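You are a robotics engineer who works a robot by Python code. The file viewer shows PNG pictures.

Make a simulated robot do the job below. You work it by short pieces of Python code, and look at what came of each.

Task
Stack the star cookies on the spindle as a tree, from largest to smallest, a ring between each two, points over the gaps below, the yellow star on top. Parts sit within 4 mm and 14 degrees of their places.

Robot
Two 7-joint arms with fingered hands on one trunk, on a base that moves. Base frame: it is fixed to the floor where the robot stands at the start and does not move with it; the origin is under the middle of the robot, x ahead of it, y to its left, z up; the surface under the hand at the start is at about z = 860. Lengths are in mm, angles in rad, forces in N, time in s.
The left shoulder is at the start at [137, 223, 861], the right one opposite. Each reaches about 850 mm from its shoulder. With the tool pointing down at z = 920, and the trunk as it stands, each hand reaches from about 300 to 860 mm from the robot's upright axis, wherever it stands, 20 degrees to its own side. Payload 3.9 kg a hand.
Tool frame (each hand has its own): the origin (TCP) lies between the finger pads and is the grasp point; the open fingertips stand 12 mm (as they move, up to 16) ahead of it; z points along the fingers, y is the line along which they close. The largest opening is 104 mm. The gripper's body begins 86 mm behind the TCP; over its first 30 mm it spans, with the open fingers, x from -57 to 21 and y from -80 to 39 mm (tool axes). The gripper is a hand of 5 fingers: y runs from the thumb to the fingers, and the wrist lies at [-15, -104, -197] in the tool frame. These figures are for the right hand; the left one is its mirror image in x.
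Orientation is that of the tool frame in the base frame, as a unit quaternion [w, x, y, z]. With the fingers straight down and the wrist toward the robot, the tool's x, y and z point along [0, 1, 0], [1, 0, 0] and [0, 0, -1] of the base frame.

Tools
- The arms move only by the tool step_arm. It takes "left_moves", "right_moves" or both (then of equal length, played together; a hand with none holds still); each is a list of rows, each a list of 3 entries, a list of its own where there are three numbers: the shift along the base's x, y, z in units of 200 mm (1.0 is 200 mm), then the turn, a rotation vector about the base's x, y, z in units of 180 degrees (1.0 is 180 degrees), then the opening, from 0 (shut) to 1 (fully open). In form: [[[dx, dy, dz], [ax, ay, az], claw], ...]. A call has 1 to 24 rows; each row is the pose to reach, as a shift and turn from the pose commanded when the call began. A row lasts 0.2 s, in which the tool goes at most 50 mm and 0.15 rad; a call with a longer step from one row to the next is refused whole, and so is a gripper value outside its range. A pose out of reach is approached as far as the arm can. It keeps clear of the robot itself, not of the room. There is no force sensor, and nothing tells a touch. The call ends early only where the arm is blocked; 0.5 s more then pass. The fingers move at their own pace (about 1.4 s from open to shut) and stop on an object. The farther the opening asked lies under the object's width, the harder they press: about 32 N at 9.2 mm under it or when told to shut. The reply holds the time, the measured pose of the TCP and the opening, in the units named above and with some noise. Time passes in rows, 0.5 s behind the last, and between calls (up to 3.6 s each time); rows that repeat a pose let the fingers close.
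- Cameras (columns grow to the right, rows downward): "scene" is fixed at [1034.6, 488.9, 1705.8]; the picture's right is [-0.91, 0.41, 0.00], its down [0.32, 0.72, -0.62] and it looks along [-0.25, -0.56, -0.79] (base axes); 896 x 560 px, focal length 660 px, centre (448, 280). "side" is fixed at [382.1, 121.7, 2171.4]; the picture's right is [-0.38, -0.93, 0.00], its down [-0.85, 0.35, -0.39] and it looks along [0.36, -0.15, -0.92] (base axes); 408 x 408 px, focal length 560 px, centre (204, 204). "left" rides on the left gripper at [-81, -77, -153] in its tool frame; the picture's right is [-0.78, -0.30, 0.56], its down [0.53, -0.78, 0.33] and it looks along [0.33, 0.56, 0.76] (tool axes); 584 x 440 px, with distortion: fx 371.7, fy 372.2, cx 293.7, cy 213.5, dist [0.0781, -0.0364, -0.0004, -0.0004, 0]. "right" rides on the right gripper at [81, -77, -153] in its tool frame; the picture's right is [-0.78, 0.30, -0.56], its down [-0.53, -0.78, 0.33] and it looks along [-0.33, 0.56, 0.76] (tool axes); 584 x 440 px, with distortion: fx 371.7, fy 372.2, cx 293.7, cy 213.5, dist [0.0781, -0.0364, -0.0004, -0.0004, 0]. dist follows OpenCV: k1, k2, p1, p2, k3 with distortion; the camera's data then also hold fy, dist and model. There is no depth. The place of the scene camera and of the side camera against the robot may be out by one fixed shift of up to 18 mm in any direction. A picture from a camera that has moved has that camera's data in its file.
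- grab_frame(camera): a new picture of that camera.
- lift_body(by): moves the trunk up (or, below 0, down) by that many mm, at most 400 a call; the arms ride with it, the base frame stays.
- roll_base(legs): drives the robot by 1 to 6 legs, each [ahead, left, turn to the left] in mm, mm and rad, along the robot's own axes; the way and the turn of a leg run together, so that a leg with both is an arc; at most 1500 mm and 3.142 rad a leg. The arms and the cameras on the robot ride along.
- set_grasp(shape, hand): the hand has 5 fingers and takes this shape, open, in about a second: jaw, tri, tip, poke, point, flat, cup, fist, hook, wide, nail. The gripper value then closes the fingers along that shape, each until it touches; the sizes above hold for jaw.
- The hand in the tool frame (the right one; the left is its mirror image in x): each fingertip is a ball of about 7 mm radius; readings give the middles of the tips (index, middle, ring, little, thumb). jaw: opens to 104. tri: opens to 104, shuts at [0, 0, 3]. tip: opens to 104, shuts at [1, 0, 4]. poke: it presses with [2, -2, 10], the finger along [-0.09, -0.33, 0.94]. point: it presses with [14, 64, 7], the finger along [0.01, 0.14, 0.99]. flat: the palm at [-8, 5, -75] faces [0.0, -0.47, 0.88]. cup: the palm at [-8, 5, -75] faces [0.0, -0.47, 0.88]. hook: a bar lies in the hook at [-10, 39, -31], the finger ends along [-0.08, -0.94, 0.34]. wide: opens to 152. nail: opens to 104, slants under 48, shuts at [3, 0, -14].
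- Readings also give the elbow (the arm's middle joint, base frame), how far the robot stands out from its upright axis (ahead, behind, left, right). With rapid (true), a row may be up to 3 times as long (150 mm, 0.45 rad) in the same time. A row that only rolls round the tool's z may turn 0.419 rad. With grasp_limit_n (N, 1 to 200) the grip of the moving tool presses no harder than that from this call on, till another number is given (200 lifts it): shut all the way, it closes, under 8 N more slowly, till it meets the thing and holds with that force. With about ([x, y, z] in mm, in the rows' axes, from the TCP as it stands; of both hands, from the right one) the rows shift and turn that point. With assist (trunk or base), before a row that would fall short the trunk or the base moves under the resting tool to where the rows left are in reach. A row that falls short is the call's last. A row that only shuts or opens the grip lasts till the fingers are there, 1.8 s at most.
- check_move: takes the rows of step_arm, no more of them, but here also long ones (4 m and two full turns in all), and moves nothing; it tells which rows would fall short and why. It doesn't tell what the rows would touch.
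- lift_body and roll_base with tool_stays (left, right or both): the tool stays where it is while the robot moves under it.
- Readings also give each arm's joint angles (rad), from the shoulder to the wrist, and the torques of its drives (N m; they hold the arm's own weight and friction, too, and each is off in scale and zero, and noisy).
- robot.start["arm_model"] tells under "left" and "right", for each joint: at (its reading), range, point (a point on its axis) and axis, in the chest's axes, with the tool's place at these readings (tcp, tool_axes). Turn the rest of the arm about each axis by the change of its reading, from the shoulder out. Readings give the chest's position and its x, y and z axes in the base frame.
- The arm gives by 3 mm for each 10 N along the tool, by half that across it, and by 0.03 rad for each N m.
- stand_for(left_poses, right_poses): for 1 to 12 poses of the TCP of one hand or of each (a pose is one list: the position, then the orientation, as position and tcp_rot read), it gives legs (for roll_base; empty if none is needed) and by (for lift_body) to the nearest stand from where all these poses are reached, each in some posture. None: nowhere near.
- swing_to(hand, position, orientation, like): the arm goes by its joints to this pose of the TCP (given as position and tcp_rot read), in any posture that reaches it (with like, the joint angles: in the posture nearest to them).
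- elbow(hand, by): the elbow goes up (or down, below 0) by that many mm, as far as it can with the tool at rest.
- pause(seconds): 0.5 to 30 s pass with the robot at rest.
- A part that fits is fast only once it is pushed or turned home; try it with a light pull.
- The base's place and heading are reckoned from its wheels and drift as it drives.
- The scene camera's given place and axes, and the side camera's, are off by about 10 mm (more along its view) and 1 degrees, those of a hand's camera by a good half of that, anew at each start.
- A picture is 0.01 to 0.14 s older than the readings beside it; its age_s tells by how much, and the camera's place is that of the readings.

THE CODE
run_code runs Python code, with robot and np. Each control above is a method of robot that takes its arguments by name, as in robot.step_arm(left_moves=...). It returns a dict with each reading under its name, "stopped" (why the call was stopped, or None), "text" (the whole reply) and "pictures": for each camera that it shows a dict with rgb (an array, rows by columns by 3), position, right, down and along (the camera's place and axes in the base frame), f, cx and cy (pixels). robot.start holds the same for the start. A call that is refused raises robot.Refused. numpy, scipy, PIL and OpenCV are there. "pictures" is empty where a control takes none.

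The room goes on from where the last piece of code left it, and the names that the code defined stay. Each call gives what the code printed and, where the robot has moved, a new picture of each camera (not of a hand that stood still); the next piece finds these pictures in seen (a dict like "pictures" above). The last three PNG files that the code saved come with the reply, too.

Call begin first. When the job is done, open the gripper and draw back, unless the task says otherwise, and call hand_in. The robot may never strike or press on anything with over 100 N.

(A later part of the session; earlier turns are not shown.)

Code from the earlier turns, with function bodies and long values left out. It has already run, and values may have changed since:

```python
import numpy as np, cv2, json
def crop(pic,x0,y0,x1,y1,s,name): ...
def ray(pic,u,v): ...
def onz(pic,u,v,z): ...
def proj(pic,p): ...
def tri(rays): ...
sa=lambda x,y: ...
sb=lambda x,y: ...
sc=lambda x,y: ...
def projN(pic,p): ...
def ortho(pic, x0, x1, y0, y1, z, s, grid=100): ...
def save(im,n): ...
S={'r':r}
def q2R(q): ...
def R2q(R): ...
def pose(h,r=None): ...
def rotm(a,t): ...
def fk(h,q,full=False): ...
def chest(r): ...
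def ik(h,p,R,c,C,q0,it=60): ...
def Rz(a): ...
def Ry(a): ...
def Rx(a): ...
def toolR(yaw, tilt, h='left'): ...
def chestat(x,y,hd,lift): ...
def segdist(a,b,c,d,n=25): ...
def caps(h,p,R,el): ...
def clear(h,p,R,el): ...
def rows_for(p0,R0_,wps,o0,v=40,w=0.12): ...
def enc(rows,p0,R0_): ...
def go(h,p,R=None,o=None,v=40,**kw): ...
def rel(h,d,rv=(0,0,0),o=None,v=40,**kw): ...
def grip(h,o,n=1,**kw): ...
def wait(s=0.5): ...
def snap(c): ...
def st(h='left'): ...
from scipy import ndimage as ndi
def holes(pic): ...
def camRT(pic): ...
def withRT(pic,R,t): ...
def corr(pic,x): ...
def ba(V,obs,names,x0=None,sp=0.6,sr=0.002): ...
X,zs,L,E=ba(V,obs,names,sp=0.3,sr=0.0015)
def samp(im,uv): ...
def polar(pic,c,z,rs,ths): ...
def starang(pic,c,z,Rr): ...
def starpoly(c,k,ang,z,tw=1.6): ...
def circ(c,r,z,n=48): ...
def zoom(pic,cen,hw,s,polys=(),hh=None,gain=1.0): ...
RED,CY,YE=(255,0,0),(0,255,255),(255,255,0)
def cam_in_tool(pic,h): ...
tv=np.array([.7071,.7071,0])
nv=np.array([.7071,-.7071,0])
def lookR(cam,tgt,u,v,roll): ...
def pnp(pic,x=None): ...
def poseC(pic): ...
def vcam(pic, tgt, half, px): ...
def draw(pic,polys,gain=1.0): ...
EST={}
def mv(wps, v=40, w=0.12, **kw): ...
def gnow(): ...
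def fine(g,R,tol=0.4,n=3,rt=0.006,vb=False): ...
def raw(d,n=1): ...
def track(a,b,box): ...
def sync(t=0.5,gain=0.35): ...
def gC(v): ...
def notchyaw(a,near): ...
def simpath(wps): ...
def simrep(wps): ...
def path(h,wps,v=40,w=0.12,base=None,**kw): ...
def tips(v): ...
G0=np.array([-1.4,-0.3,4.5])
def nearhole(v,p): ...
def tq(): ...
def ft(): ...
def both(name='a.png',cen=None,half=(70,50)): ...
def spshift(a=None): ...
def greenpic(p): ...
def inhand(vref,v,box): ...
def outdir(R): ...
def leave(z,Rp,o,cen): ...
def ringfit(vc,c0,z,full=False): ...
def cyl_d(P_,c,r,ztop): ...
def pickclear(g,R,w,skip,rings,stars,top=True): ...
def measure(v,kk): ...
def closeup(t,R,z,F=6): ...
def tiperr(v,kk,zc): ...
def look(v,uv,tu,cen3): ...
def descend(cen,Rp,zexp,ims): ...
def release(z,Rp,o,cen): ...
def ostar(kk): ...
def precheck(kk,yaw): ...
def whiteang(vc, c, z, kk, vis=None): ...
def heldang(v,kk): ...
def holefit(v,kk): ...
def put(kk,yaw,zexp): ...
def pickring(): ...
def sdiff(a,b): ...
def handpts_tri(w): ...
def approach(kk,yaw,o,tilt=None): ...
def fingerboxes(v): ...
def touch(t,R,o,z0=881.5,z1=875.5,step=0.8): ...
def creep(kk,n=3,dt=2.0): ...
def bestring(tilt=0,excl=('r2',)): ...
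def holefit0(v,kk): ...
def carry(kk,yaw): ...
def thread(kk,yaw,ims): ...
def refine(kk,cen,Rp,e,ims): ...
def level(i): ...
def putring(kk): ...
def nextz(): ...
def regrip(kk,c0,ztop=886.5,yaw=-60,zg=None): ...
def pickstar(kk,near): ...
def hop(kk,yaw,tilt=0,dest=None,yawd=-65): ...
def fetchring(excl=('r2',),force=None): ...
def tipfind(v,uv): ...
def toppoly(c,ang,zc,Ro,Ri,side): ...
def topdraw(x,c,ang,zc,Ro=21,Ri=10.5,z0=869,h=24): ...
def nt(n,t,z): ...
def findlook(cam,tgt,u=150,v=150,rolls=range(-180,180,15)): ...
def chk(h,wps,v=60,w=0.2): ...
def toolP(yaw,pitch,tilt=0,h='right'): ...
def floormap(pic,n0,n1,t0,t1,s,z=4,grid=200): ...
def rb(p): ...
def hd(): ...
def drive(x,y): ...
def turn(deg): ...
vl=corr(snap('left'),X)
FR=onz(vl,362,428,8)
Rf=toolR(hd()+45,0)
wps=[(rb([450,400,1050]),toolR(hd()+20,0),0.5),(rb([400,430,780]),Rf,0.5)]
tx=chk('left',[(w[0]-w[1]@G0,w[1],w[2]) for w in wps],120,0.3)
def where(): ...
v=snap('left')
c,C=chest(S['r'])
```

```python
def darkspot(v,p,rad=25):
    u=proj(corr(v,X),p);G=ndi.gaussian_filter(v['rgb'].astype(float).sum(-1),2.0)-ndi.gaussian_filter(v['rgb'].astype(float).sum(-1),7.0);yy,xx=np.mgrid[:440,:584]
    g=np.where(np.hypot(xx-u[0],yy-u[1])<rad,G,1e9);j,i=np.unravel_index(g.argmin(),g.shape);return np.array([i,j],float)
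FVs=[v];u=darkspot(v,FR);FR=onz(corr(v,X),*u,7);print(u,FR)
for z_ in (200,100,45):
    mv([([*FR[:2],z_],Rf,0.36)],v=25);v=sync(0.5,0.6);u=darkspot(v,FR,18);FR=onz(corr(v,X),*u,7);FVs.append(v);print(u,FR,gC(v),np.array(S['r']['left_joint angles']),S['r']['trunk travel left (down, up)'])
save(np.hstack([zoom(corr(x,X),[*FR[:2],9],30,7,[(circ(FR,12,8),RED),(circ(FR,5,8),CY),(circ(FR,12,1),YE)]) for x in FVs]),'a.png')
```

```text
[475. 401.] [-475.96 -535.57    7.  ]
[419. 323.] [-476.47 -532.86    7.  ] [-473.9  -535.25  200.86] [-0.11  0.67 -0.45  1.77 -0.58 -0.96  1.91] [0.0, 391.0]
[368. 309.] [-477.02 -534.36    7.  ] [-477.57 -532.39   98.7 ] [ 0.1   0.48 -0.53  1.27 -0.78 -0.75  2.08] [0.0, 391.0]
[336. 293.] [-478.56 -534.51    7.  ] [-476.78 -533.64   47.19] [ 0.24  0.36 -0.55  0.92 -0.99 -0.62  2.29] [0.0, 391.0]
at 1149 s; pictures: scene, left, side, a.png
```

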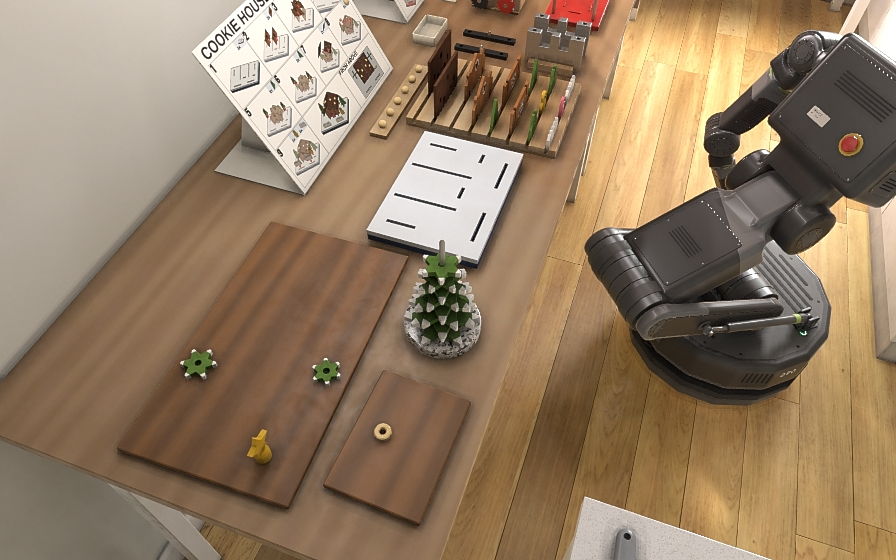

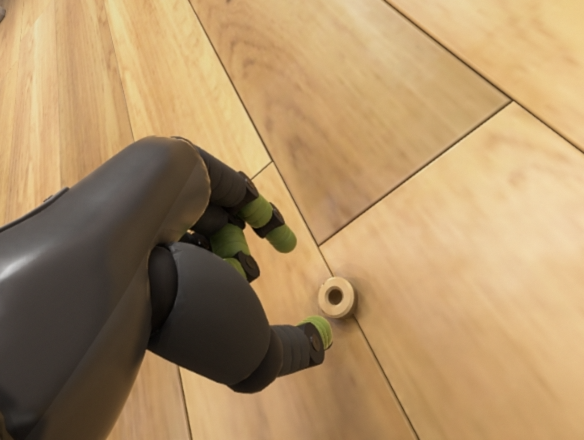

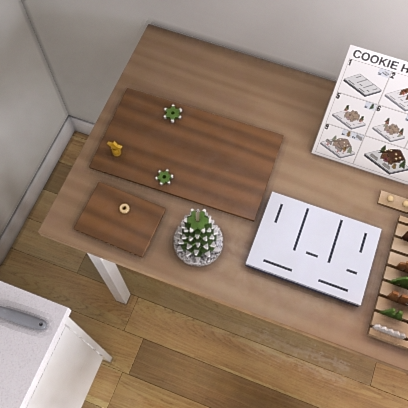

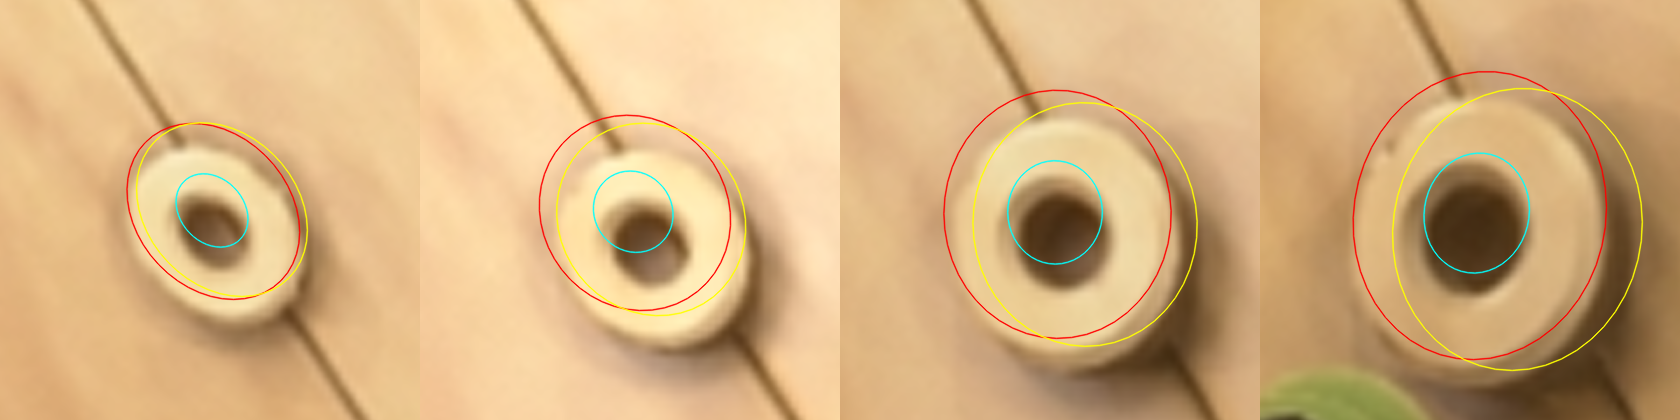

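```python
import inspect
print(FR, gnow(), G0)
```

```text
[-478.56 -534.51    7.  ] [-476.88 -533.93   46.32] [-1.4 -0.3  4.5]
at 1149 s; pictures: none, as the robot has not moved
```

```python
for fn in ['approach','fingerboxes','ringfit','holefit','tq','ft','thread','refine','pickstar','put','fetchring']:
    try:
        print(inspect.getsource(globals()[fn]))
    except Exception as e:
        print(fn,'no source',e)
t=np.array([-477.3,-533.5])
mv([([*t,25],Rf,0.36)],v=8);v=sync(0.5)
vc=corr(v,X);g=gC(v);print(g,gnow())
u=darkspot(v,[*t,9],25);c=onz(vc,u,7);print(u,c)
save(zoom(vc,[*t,9],70,5,[(circ([*c[:2],9],12),(0,255,0)),(np.array([*g[:2],9]),(255,0,0))],gain=1.3),'a.png')
```

```text
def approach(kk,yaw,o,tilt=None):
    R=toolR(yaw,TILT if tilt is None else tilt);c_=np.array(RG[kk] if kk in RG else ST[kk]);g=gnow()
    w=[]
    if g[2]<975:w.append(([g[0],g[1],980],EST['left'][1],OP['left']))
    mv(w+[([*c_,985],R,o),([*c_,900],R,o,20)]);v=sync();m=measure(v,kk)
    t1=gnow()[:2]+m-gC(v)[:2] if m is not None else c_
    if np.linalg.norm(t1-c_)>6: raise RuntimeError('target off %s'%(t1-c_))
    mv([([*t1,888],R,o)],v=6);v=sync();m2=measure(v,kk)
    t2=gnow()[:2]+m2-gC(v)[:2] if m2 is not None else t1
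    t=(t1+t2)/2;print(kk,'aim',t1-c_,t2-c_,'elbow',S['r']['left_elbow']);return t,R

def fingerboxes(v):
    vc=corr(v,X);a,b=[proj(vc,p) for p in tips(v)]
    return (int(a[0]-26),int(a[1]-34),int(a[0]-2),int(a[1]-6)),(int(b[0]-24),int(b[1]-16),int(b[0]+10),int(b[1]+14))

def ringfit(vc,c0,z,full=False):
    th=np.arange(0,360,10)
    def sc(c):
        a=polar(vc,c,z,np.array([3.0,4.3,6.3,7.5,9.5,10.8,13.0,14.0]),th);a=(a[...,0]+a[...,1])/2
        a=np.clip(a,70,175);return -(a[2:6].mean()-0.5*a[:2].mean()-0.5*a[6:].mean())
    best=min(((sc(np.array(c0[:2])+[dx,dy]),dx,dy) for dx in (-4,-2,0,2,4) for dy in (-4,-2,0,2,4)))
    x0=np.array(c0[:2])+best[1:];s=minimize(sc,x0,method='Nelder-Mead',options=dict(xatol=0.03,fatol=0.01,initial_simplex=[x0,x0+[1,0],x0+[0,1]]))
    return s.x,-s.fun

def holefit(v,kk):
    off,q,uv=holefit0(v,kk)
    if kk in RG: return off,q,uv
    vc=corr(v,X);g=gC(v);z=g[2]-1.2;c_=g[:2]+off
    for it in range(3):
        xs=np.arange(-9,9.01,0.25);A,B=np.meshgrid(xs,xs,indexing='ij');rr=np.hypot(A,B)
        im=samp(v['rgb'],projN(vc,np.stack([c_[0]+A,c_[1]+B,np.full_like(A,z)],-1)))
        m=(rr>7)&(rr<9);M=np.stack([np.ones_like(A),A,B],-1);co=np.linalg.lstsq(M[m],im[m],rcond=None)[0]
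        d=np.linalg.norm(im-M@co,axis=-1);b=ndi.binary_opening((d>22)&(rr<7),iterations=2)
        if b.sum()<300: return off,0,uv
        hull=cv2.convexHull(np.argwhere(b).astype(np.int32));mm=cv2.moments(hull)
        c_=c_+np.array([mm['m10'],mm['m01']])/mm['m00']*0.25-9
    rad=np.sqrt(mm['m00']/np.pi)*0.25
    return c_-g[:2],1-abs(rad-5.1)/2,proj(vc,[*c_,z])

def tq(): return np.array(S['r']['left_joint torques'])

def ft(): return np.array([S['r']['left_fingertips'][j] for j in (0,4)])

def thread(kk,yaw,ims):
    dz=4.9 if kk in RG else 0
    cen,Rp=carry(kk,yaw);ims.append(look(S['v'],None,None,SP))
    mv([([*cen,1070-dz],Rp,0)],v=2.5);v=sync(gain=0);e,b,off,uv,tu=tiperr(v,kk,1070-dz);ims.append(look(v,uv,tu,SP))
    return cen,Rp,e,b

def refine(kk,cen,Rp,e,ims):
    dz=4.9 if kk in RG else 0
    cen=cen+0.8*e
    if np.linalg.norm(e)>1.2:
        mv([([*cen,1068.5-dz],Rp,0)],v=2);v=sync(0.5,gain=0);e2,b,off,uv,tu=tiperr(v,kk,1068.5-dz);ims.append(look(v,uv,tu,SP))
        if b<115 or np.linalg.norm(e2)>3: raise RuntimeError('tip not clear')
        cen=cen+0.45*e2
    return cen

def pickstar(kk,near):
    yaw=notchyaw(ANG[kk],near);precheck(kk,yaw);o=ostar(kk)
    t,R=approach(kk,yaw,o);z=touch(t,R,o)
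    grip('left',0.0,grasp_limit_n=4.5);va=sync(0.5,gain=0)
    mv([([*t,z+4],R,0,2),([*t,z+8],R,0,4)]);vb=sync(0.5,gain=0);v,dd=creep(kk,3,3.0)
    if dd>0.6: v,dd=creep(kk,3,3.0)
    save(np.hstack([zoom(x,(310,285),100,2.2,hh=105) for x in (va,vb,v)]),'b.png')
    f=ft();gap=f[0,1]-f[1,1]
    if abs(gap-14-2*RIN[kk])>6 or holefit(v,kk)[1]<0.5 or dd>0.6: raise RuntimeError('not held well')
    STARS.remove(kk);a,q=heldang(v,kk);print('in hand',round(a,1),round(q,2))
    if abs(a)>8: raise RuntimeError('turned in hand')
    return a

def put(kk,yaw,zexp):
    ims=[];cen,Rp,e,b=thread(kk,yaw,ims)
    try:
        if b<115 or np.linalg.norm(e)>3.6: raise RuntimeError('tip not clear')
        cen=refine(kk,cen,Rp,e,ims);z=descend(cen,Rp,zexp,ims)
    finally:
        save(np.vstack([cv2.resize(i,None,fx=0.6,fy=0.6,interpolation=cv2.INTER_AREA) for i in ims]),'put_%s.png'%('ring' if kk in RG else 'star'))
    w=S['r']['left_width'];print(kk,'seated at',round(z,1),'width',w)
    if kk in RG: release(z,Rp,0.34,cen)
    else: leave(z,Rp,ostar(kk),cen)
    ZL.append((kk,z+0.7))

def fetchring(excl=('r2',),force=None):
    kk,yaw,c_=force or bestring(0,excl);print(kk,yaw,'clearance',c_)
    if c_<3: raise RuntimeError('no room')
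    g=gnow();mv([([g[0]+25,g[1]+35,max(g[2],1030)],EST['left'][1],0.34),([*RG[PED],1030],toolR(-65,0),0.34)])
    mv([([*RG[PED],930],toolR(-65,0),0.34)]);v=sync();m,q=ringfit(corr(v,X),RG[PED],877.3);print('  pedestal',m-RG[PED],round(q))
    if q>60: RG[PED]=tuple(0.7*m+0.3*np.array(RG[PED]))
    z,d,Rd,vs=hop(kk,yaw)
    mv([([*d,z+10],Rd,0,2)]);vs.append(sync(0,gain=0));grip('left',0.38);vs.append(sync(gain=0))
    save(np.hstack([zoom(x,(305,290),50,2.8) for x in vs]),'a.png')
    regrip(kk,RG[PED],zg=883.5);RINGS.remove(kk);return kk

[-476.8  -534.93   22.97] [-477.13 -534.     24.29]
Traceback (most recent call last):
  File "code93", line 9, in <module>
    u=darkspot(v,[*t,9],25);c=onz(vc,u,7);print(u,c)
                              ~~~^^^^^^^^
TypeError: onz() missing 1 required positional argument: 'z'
at 1151 s; pictures: scene, left, side
```

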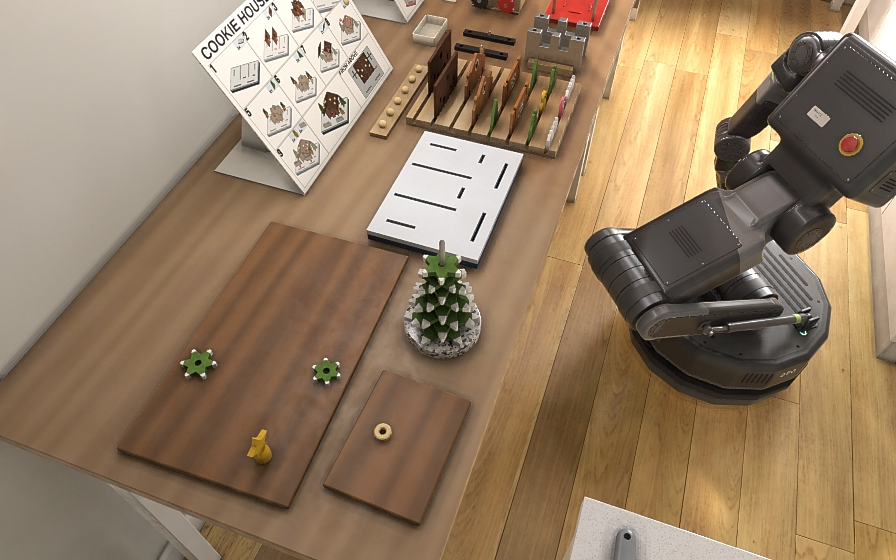

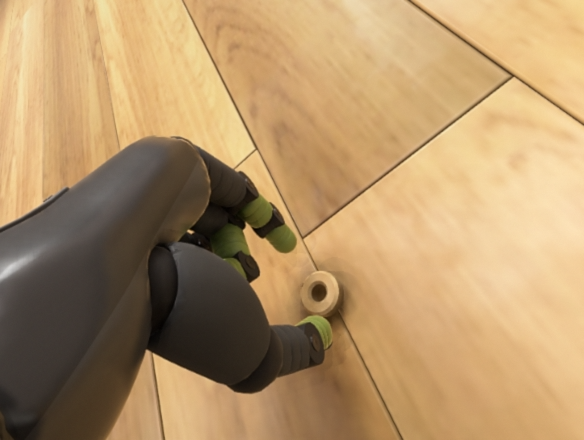

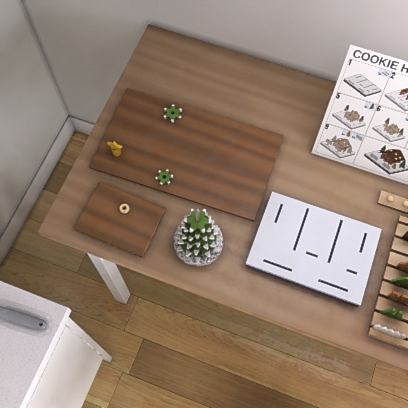

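```python
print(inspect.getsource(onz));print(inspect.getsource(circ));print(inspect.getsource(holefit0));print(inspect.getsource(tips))
save(zoom(vc,[*t,9],50,8,[(circ([*g[:2],9],12),(0,255,0)),(circ([*g[:2],9],5),(0,255,0)),(np.array([*g[:2],9]),(255,0,0))],gain=1.0),'a.png')
```

```text
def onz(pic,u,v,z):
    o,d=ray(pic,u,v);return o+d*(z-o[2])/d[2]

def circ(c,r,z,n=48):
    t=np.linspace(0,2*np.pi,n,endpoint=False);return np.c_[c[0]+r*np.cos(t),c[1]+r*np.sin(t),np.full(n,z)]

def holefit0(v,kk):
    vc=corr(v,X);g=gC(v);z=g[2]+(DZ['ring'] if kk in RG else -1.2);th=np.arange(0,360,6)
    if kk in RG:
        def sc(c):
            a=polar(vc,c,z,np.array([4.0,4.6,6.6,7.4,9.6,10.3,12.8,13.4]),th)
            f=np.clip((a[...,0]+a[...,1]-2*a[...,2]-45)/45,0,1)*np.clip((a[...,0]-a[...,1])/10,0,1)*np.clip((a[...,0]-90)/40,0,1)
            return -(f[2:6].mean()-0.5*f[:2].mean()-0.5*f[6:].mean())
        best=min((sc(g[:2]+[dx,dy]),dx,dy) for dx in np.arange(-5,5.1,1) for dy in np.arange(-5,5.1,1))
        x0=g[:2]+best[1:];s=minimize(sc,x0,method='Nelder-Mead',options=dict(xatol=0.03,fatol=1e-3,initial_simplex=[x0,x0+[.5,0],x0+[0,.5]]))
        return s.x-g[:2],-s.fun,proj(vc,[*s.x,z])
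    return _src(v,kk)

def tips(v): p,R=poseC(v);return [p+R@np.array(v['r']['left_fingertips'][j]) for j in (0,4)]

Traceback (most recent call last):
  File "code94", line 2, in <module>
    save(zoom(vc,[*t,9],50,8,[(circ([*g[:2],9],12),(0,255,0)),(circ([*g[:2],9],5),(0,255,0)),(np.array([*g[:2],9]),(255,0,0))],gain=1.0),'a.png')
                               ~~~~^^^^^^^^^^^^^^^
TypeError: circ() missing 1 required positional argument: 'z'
at 1151 s; pictures: none, as the robot has not moved
```

```python
save(zoom(vc,[*t,9],50,8,[(circ(g,12,8),(0,255,0)),(circ(g,5,9),(0,255,0)),(np.array([*g[:2],9]),(255,0,0))],gain=1.0),'a.png')
print(proj(vc,[*g[:2],9]))
```

```text
[313.87 288.24]
at 1151 s; pictures: a.png
```

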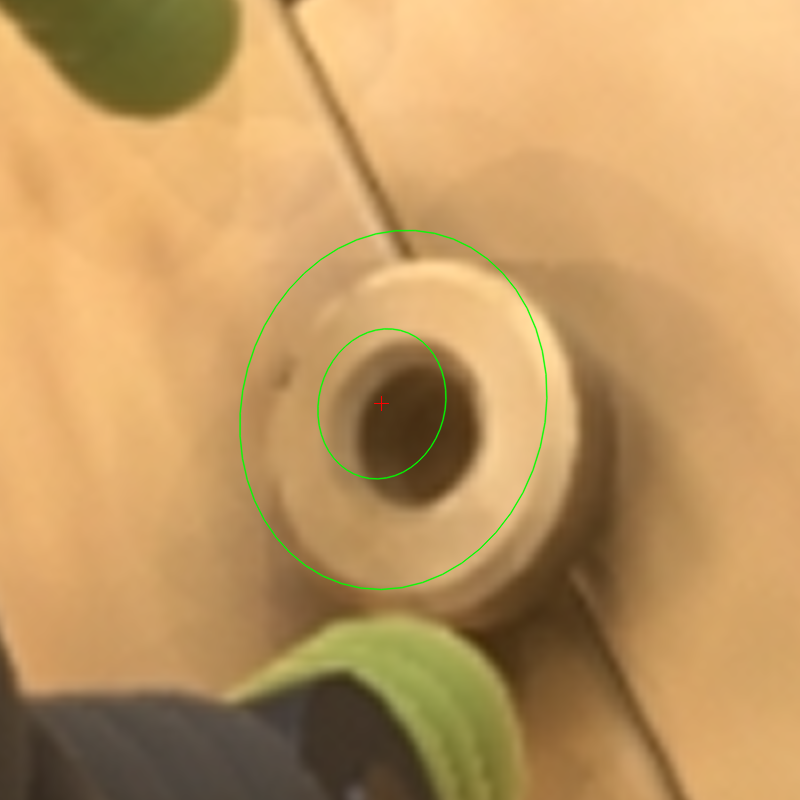

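```python
cz=proj(vc,[*t,9]);u1=cz+(np.array([416,424])-400)/8
c=onz(vc,*u1,9);print(c,c[:2]-g[:2]);v_25=v
t=gnow()[:2]+c[:2]-g[:2]
mv([([*t,17],Rf,0.36)],v=4);v=sync(0.5)
vc=corr(v,X);g=gC(v);print(g,gnow(),t)
save(zoom(vc,[*t,9],50,8,[(circ(g,12,8),(0,255,0)),(circ(g,5,9),(0,255,0)),(np.array([*g[:2],9]),(255,0,0))],gain=1.0),'a.png')
print(tq(), tips(v))
```

```text
[-476.05 -531.81    9.  ] [0.75 3.11]
[-475.13 -532.32   15.19] [-475.94 -531.39   16.37] [-476.38 -530.89]
[ 0.18  2.24  2.38  2.68 -0.08 -0.24 -0.02] [array([-494.74, -550.15,   15.31]), array([-454.69, -515.6 ,   17.28])]
at 1152 s; pictures: scene, left, side, a.png
```

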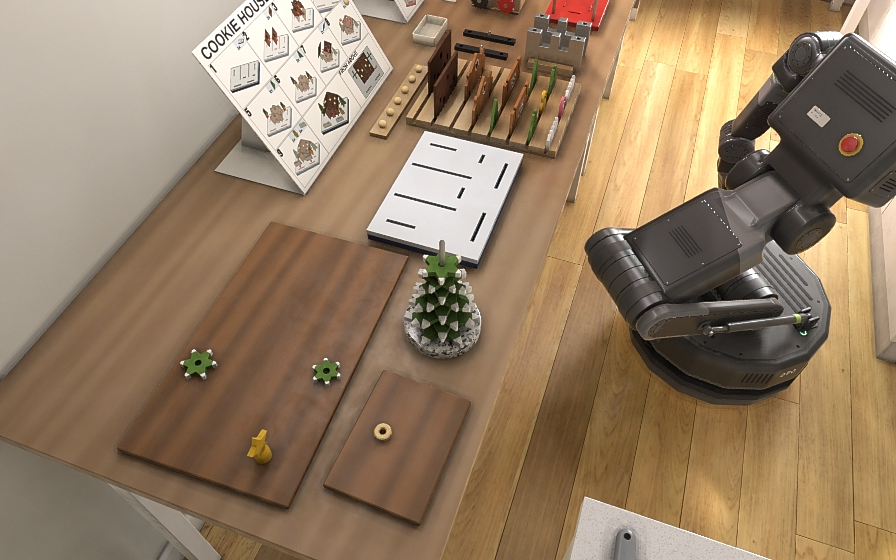

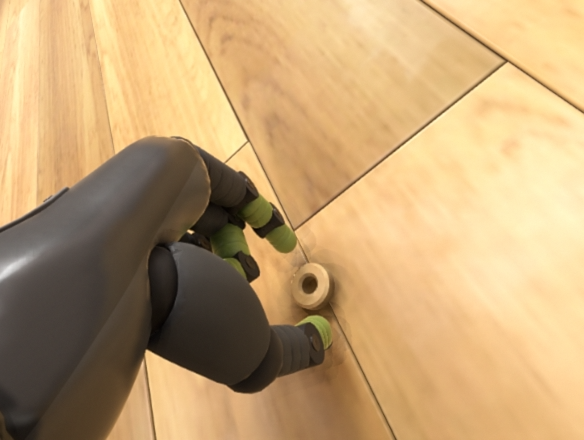

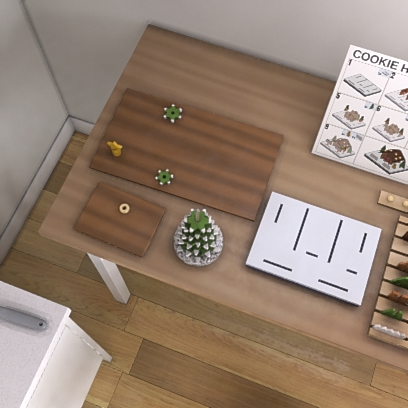

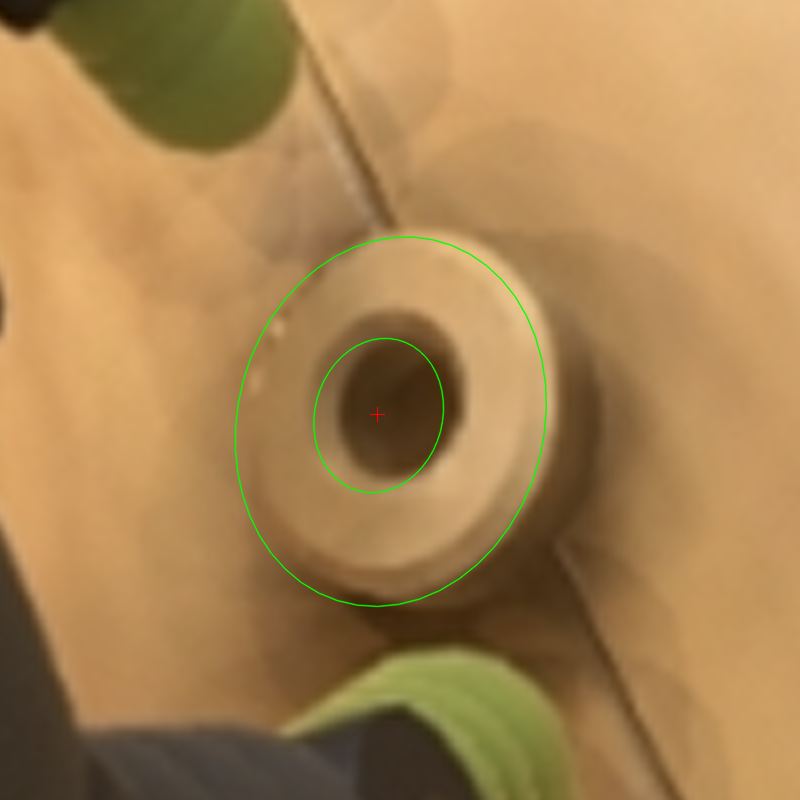

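```python
cz=proj(vc,[*t,9]);u1=cz+(np.array([391,398])-400)/8
c=onz(vc,*u1,9);print(c,c[:2]-g[:2])
t=gnow()[:2]+0.8*(c[:2]-g[:2]);print(t)
z=touch(t,Rf,0.36,z0=12,z1=5.5)
v=S['v'];vc=corr(v,X);g=gC(v);print(z,g,gnow())
save(zoom(vc,[*t,9],50,8,[(circ(g,12,8),(0,255,0)),(circ(g,5,9),(0,255,0)),(np.array([*g[:2],9]),(255,0,0))],gain=1.0),'a.png')
```

```text
[-476.36 -531.61    9.  ] [-1.23  0.71]
[-476.92 -530.82]
  z 11.3 stated 8.6 dtq [-0.98  0.39  0.13] index [-0.23  0.15] thumb [-0.01  0.06]
  z 10.5 stated 8.6 dtq [-0.5   0.28 -0.01] index [-0.25  0.15] thumb [-0.02  0.06]
  z 9.7 stated 9.4 dtq [-0.99  0.08 -0.1 ] index [-0.25  0.18] thumb [0.01 0.08]
  z 8.9 stated 9.0 dtq [-1.05  0.66 -0.05] index [-0.23  0.13] thumb [-0.01  0.08]
  z 8.1 stated 8.3 dtq [-0.49  0.36 -0.02] index [-0.19  0.13] thumb [-0.    0.12]
  z 7.3 stated 7.9 dtq [-0.24  0.5  -0.08] index [-0.31  0.24] thumb [-0.    0.12]
  z 6.5 stated 7.8 dtq [-0.68  0.73 -0.11] index [-0.99  0.83] thumb [0.09 0.38]
6.499999999999998 [-475.82 -531.05    7.81] [-476.92 -530.82    6.5 ]
at 1157 s; pictures: scene, left, side, a.png
```

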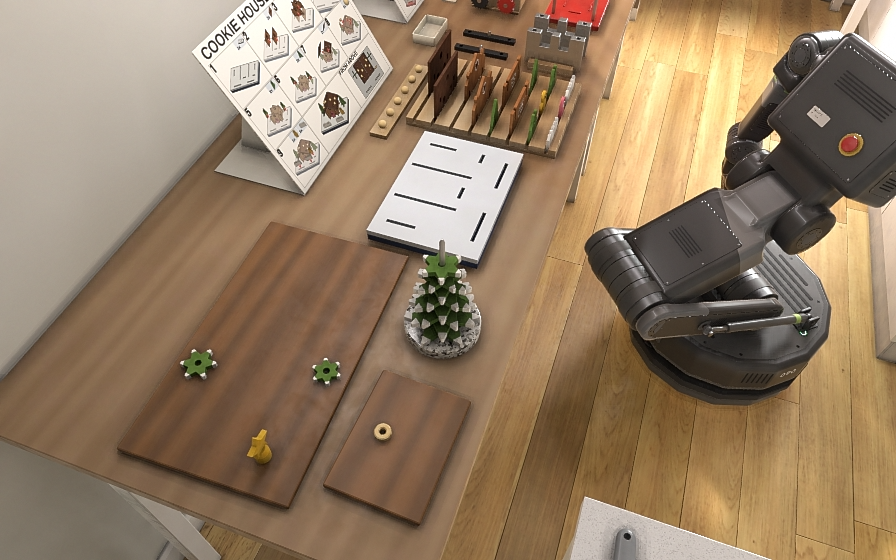

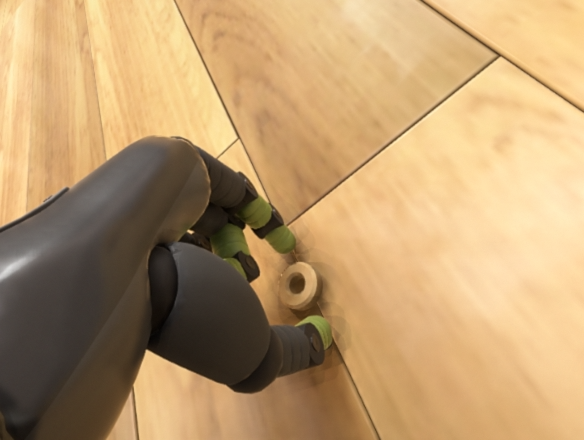

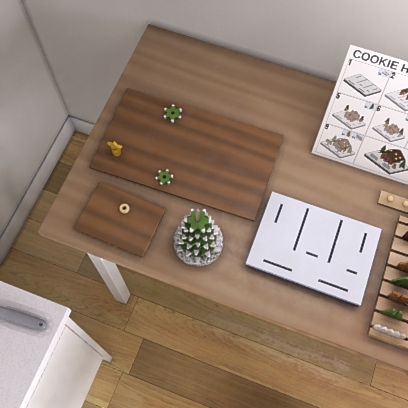

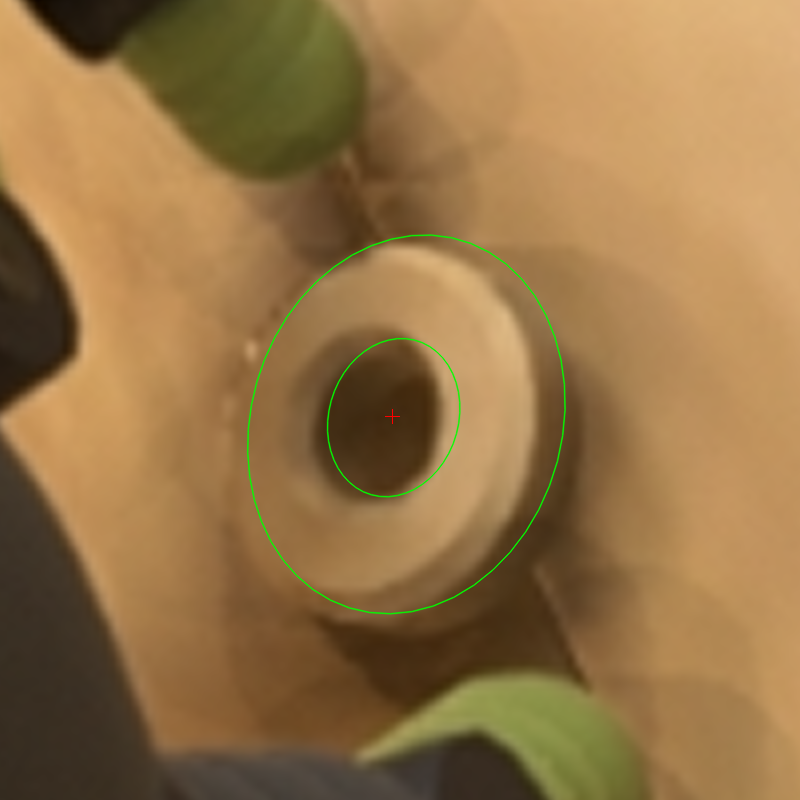

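```python
cz=proj(vc,[*t,9]);u1=cz+(np.array([372,417])-400)/8
c=onz(vc,*u1,9);od=outdir(Rf)[:2];lat=(c[:2]-g[:2])@od;print(c,c[:2]-g[:2],lat,(c[:2]-g[:2])@Rf[:2,1])
t=t+0.6*lat*od
mv([([*gnow()[:2],8.5],Rf,0.36),([*t,8.5],Rf,0.36),([*t,7.0],Rf,0.36)],v=2);v0=sync(0.5,gain=0)
grip('left',0.0,grasp_limit_n=2.5);va=sync(0.5,gain=0)
mv([([*t,10.5],Rf,0,2),([*t,17],Rf,0,4)]);vb=sync(0.5,gain=0)
vs=[vb]
for i in range(4):
    v=sync(4,gain=0);vs.append(v);f=ft();print(track(vb,v,(285,268,315,302)),S['r']['left_width'],round(f[0,1]-f[1,1],1))
save(np.hstack([zoom(x,(300,283),50,3.5) for x in (v0,va,vb,v)]),'b.png')
```

```text
[-475.46 -532.56    9.  ] [ 0.36 -1.51] 1.375752060869964 0.7132777682173378
[-1.69 -4.68] 0.0 10.7
[-1.74 -4.64] 0.0 10.7
[-1.75 -4.74] 0.0 10.7
[-1.71 -4.67] 0.0 10.7
at 1178 s; pictures: scene, left, side, b.png
```

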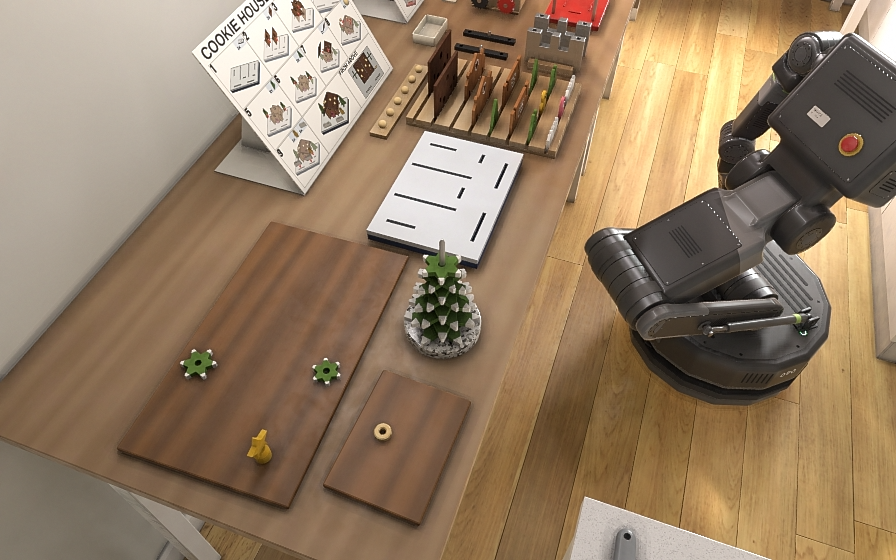

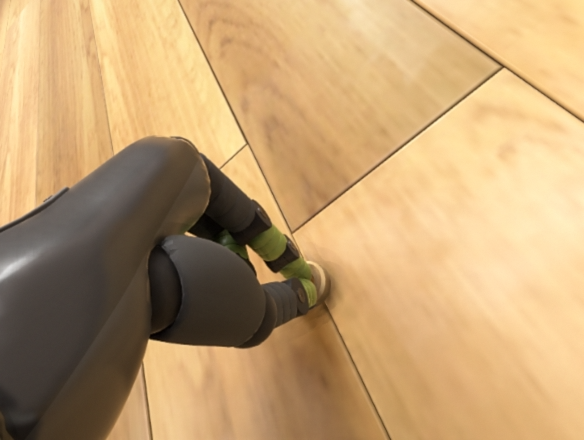

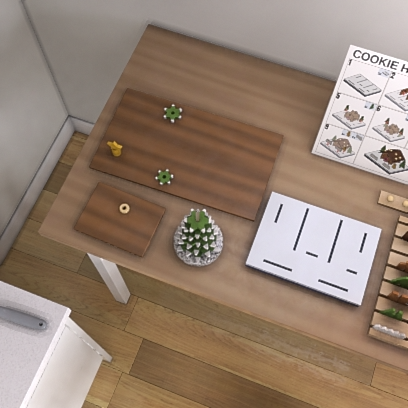

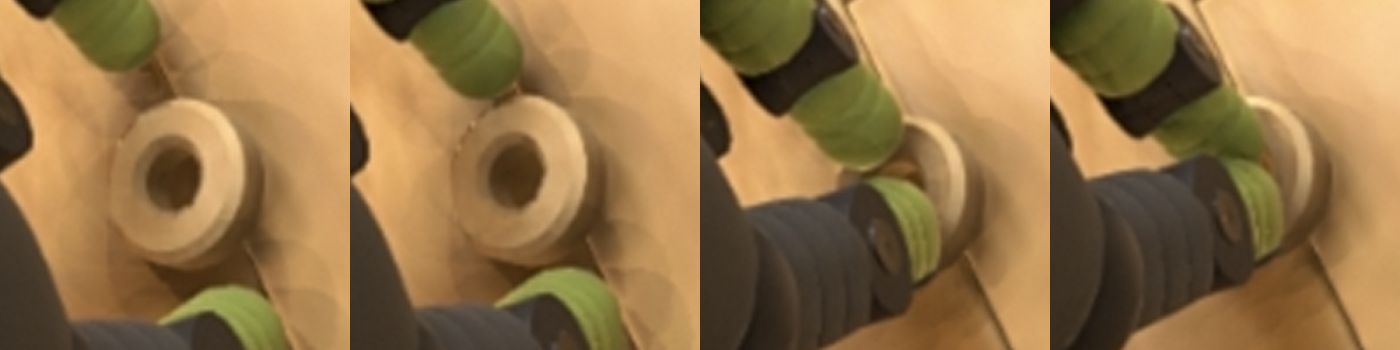

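```python
print(np.array([va['r']['left_fingertips'][j] for j in (0,4)]),va['r']['left_width'], va['r'].get('text','')[:300])
mv([([*t,22],Rf,0,4)]);grip('left',0.36);mv([([*t,15],Rf,0.36)],v=3);v=sync(0.5,gain=0)
vc=corr(v,X);g=gC(v);print(g,gnow(),t,ft())
save(zoom(vc,[*t,9],50,8,[(circ(g,12,8),(0,255,0)),(circ(g,5,9),(0,255,0)),(np.array([*g[:2],9]),(255,0,0))],gain=1.0),'a.png')
```

```text
[[ -0.5  20.    2.4]
 [  0.  -24.6   2.5]] 32.8 
[-476.19 -530.54   14.42] [-476.38 -531.44   15.  ] [-476.38 -531.44] [[ -0.2  26.4   4.8]
 [ -0.4 -26.2   3. ]]
at 1181 s; pictures: scene, left, side, a.png
```

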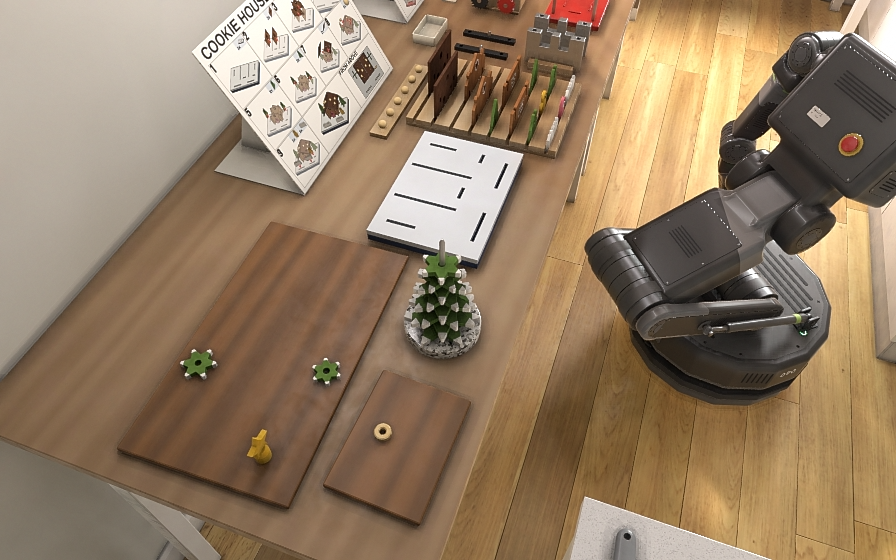

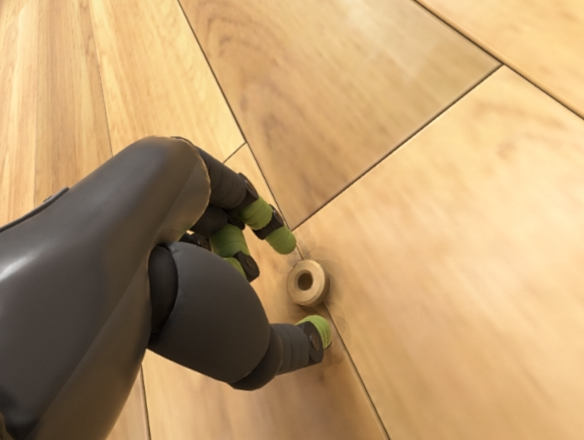

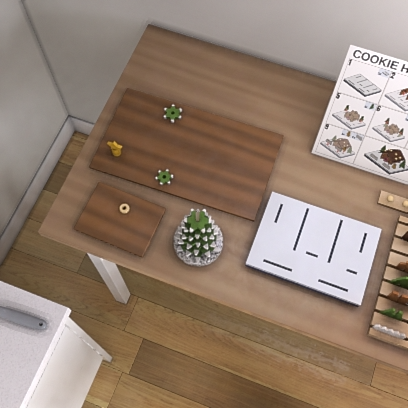

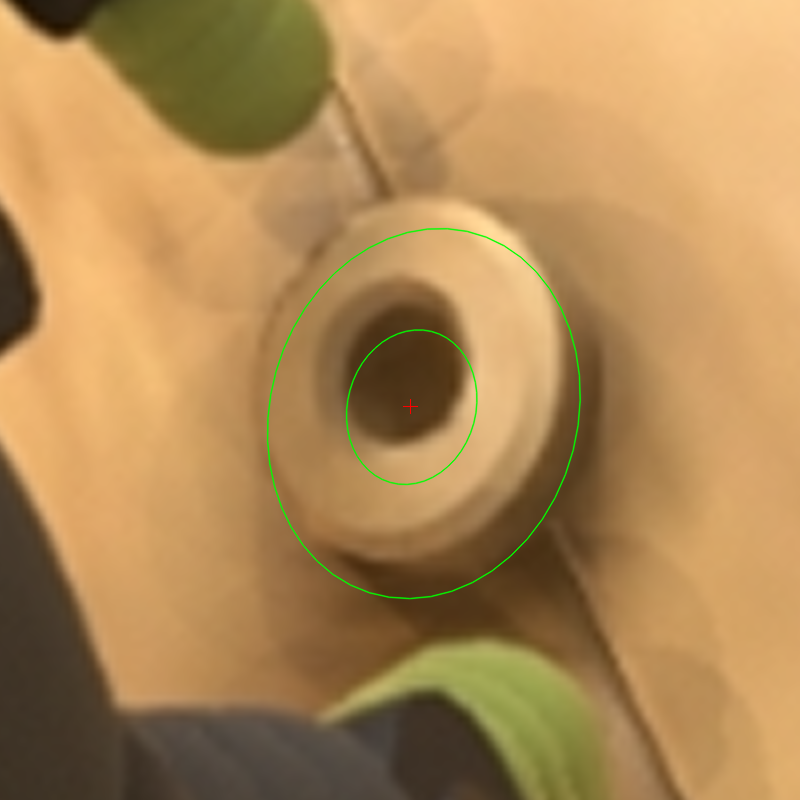

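```python
def ringc(v,t,px):
    vc=corr(v,X);cz=proj(vc,[*t,9]);u1=cz+(np.array(px)-400)/8;return onz(vc,*u1,9)[:2]-gC(v)[:2]
e=ringc(v,t,[398,362]);print(e,e@od,e@Rf[:2,1])
t=t+0.7*e
mv([([*t,12],Rf,0.34),([*t,8.4],Rf,0.34)],v=2.5);v0=sync(0.5,gain=0);print(gC(v0),ft(),tq())
v=v0;vc=corr(v,X);g=gC(v)
save(zoom(vc,[*t,9],50,8,[(circ(g,12,8),(0,255,0)),(circ(g,5,9),(0,255,0)),(np.array([*g[:2],9]),(255,0,0))],gain=1.0),'a.png')
```

```text
[-2.54 -1.85] -0.2612063569273175 3.1251084153069475
[-476.69 -531.62    7.97] [[  0.2  24.9   4.2]
 [ -0.4 -26.2   3. ]] [-0.06  2.88  2.36  2.77 -0.06 -0.27 -0.07]
at 1183 s; pictures: scene, left, side, a.png
```

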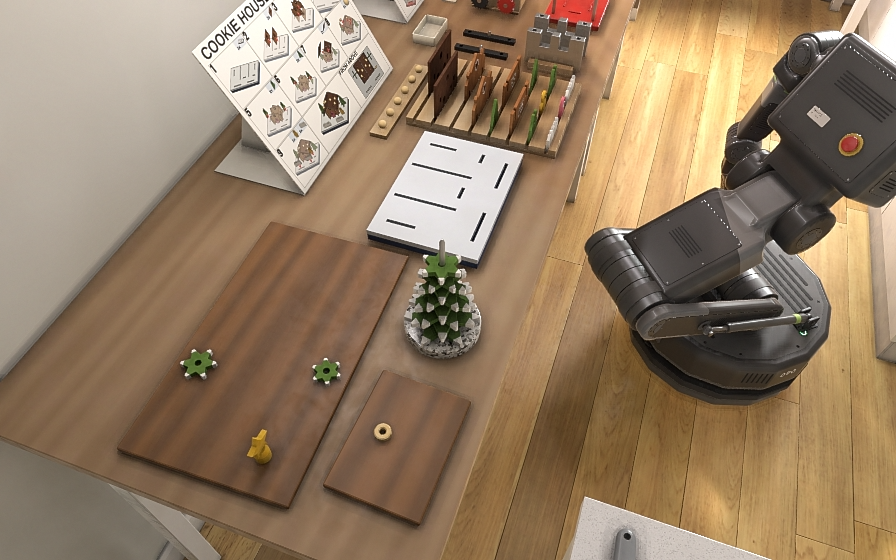

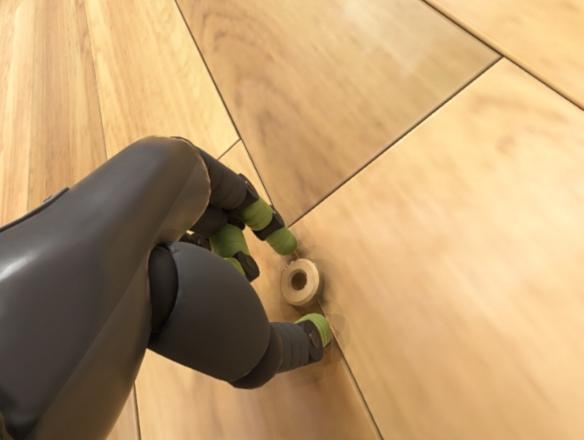

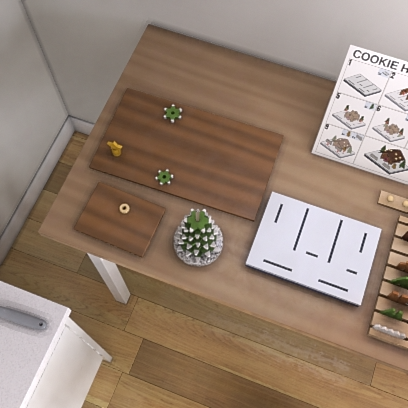

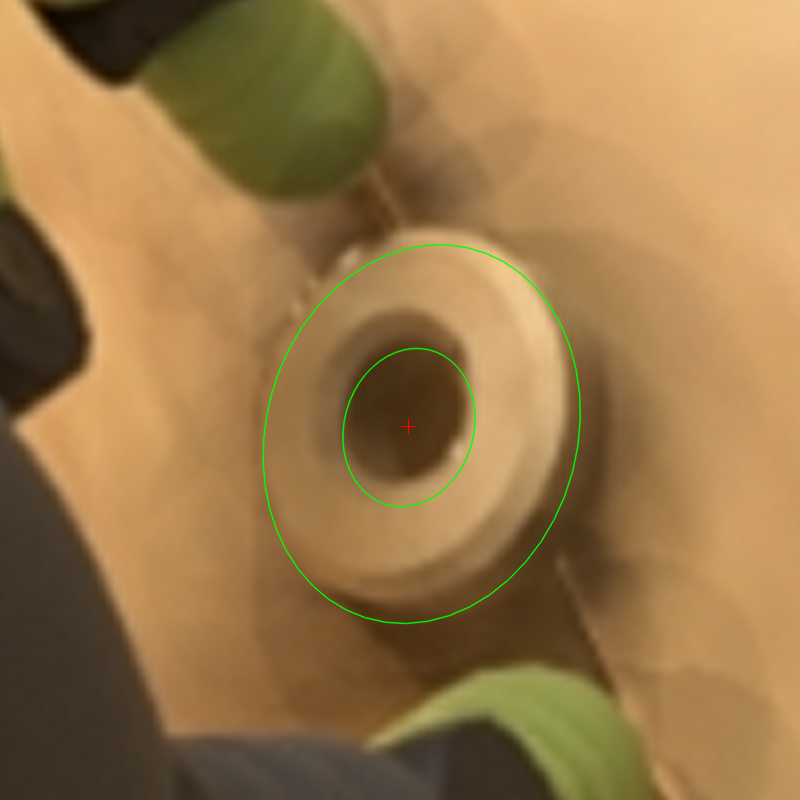

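```python
grip('left',0.0,grasp_limit_n=2.5);print(ft())
for i in range(2):
    va=sync(1.0,gain=0);print(ft().ravel(),S['r']['left_width'],gC(va))
save(np.hstack([zoom(x,(300,283),50,5) for x in (v0,va)]),'b.png')
```

```text
[[ -0.2  15.5   3.1]
 [  0.2 -18.5   3.4]]
[ -0.2  15.5   3.1   0.2 -18.5   3.4] 19.0 [-476.97 -531.82    7.77]
[ -0.2  15.5   3.1   0.2 -18.5   3.4] 19.0 [-477.07 -531.92    7.77]
at 1186 s; pictures: scene, left, side, b.png
```

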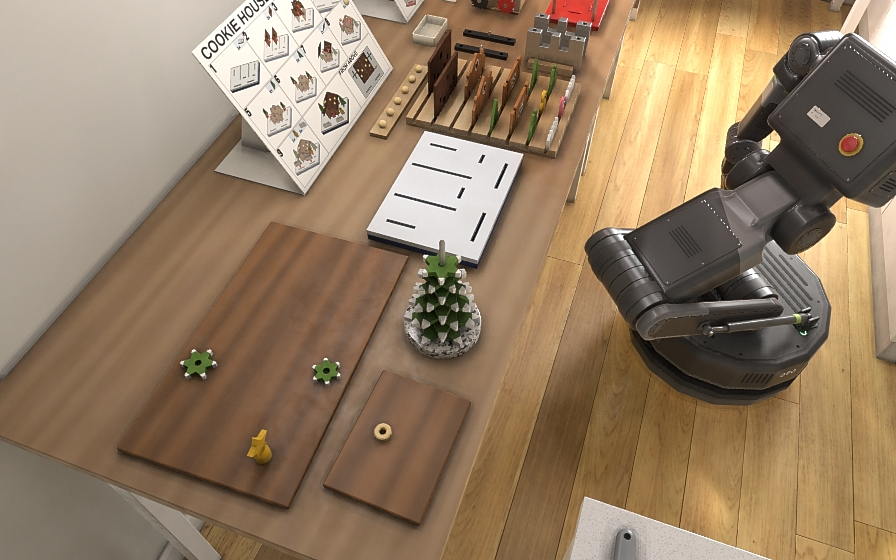

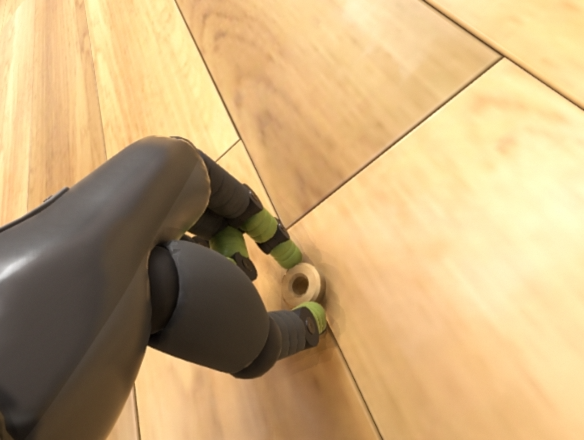

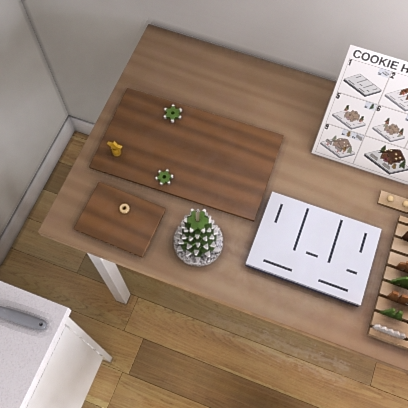

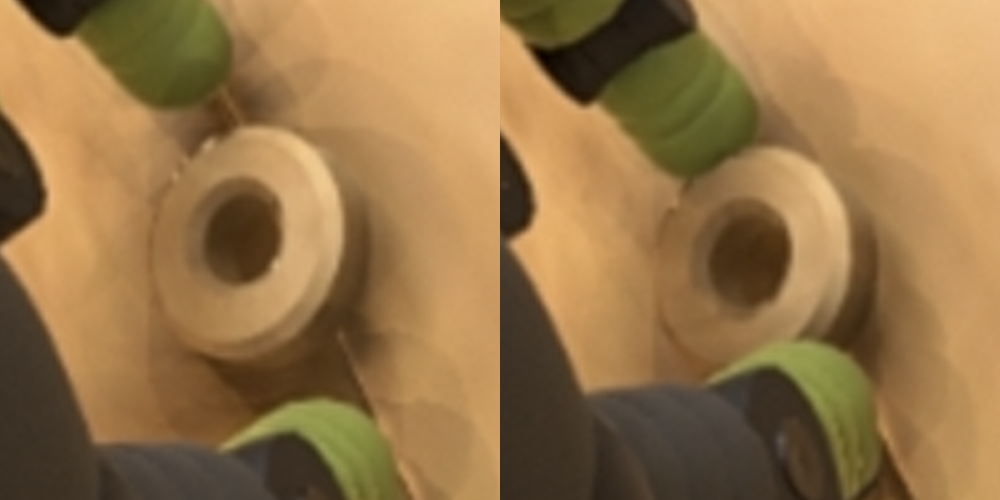

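```python
mv([([*t,11.5],Rf,0,2),([*t,18],Rf,0,4)]);vb=sync(0.5,gain=0);print(ft().ravel())
for i in range(6):
    v=sync(5,gain=0);f=ft();print(track(vb,v,(286,270,316,300)),S['r']['left_width'],f.ravel())
save(np.hstack([zoom(x,(300,283),50,4.5) for x in (va,vb,v)]),'b.png')
```

```text
[ -0.2  15.5   3.1  -1.2 -19.3   3.1]
[-0.49 -0.23] 18.9 [ -0.2  15.5   3.1  -0.3 -19.2   2.5]
[-0.87 -0.28] 20.2 [ -0.2  15.5   3.1  -0.3 -19.2   2.5]
[-0.87 -0.28] 20.2 [ -0.2  15.5   3.1  -0.3 -19.2   2.5]
[0.18 0.65] 18.9 [ -1.1  16.2   3.3  -0.3 -19.2   2.5]
[-0.99 -0.36] 19.9 [  0.   16.    4.6  -0.3 -19.2   2.5]
[-0.64 -0.86] 20.3 [  0.   16.    4.6  -0.3 -19.2   2.5]
at 1218 s; pictures: scene, left, side, b.png
```

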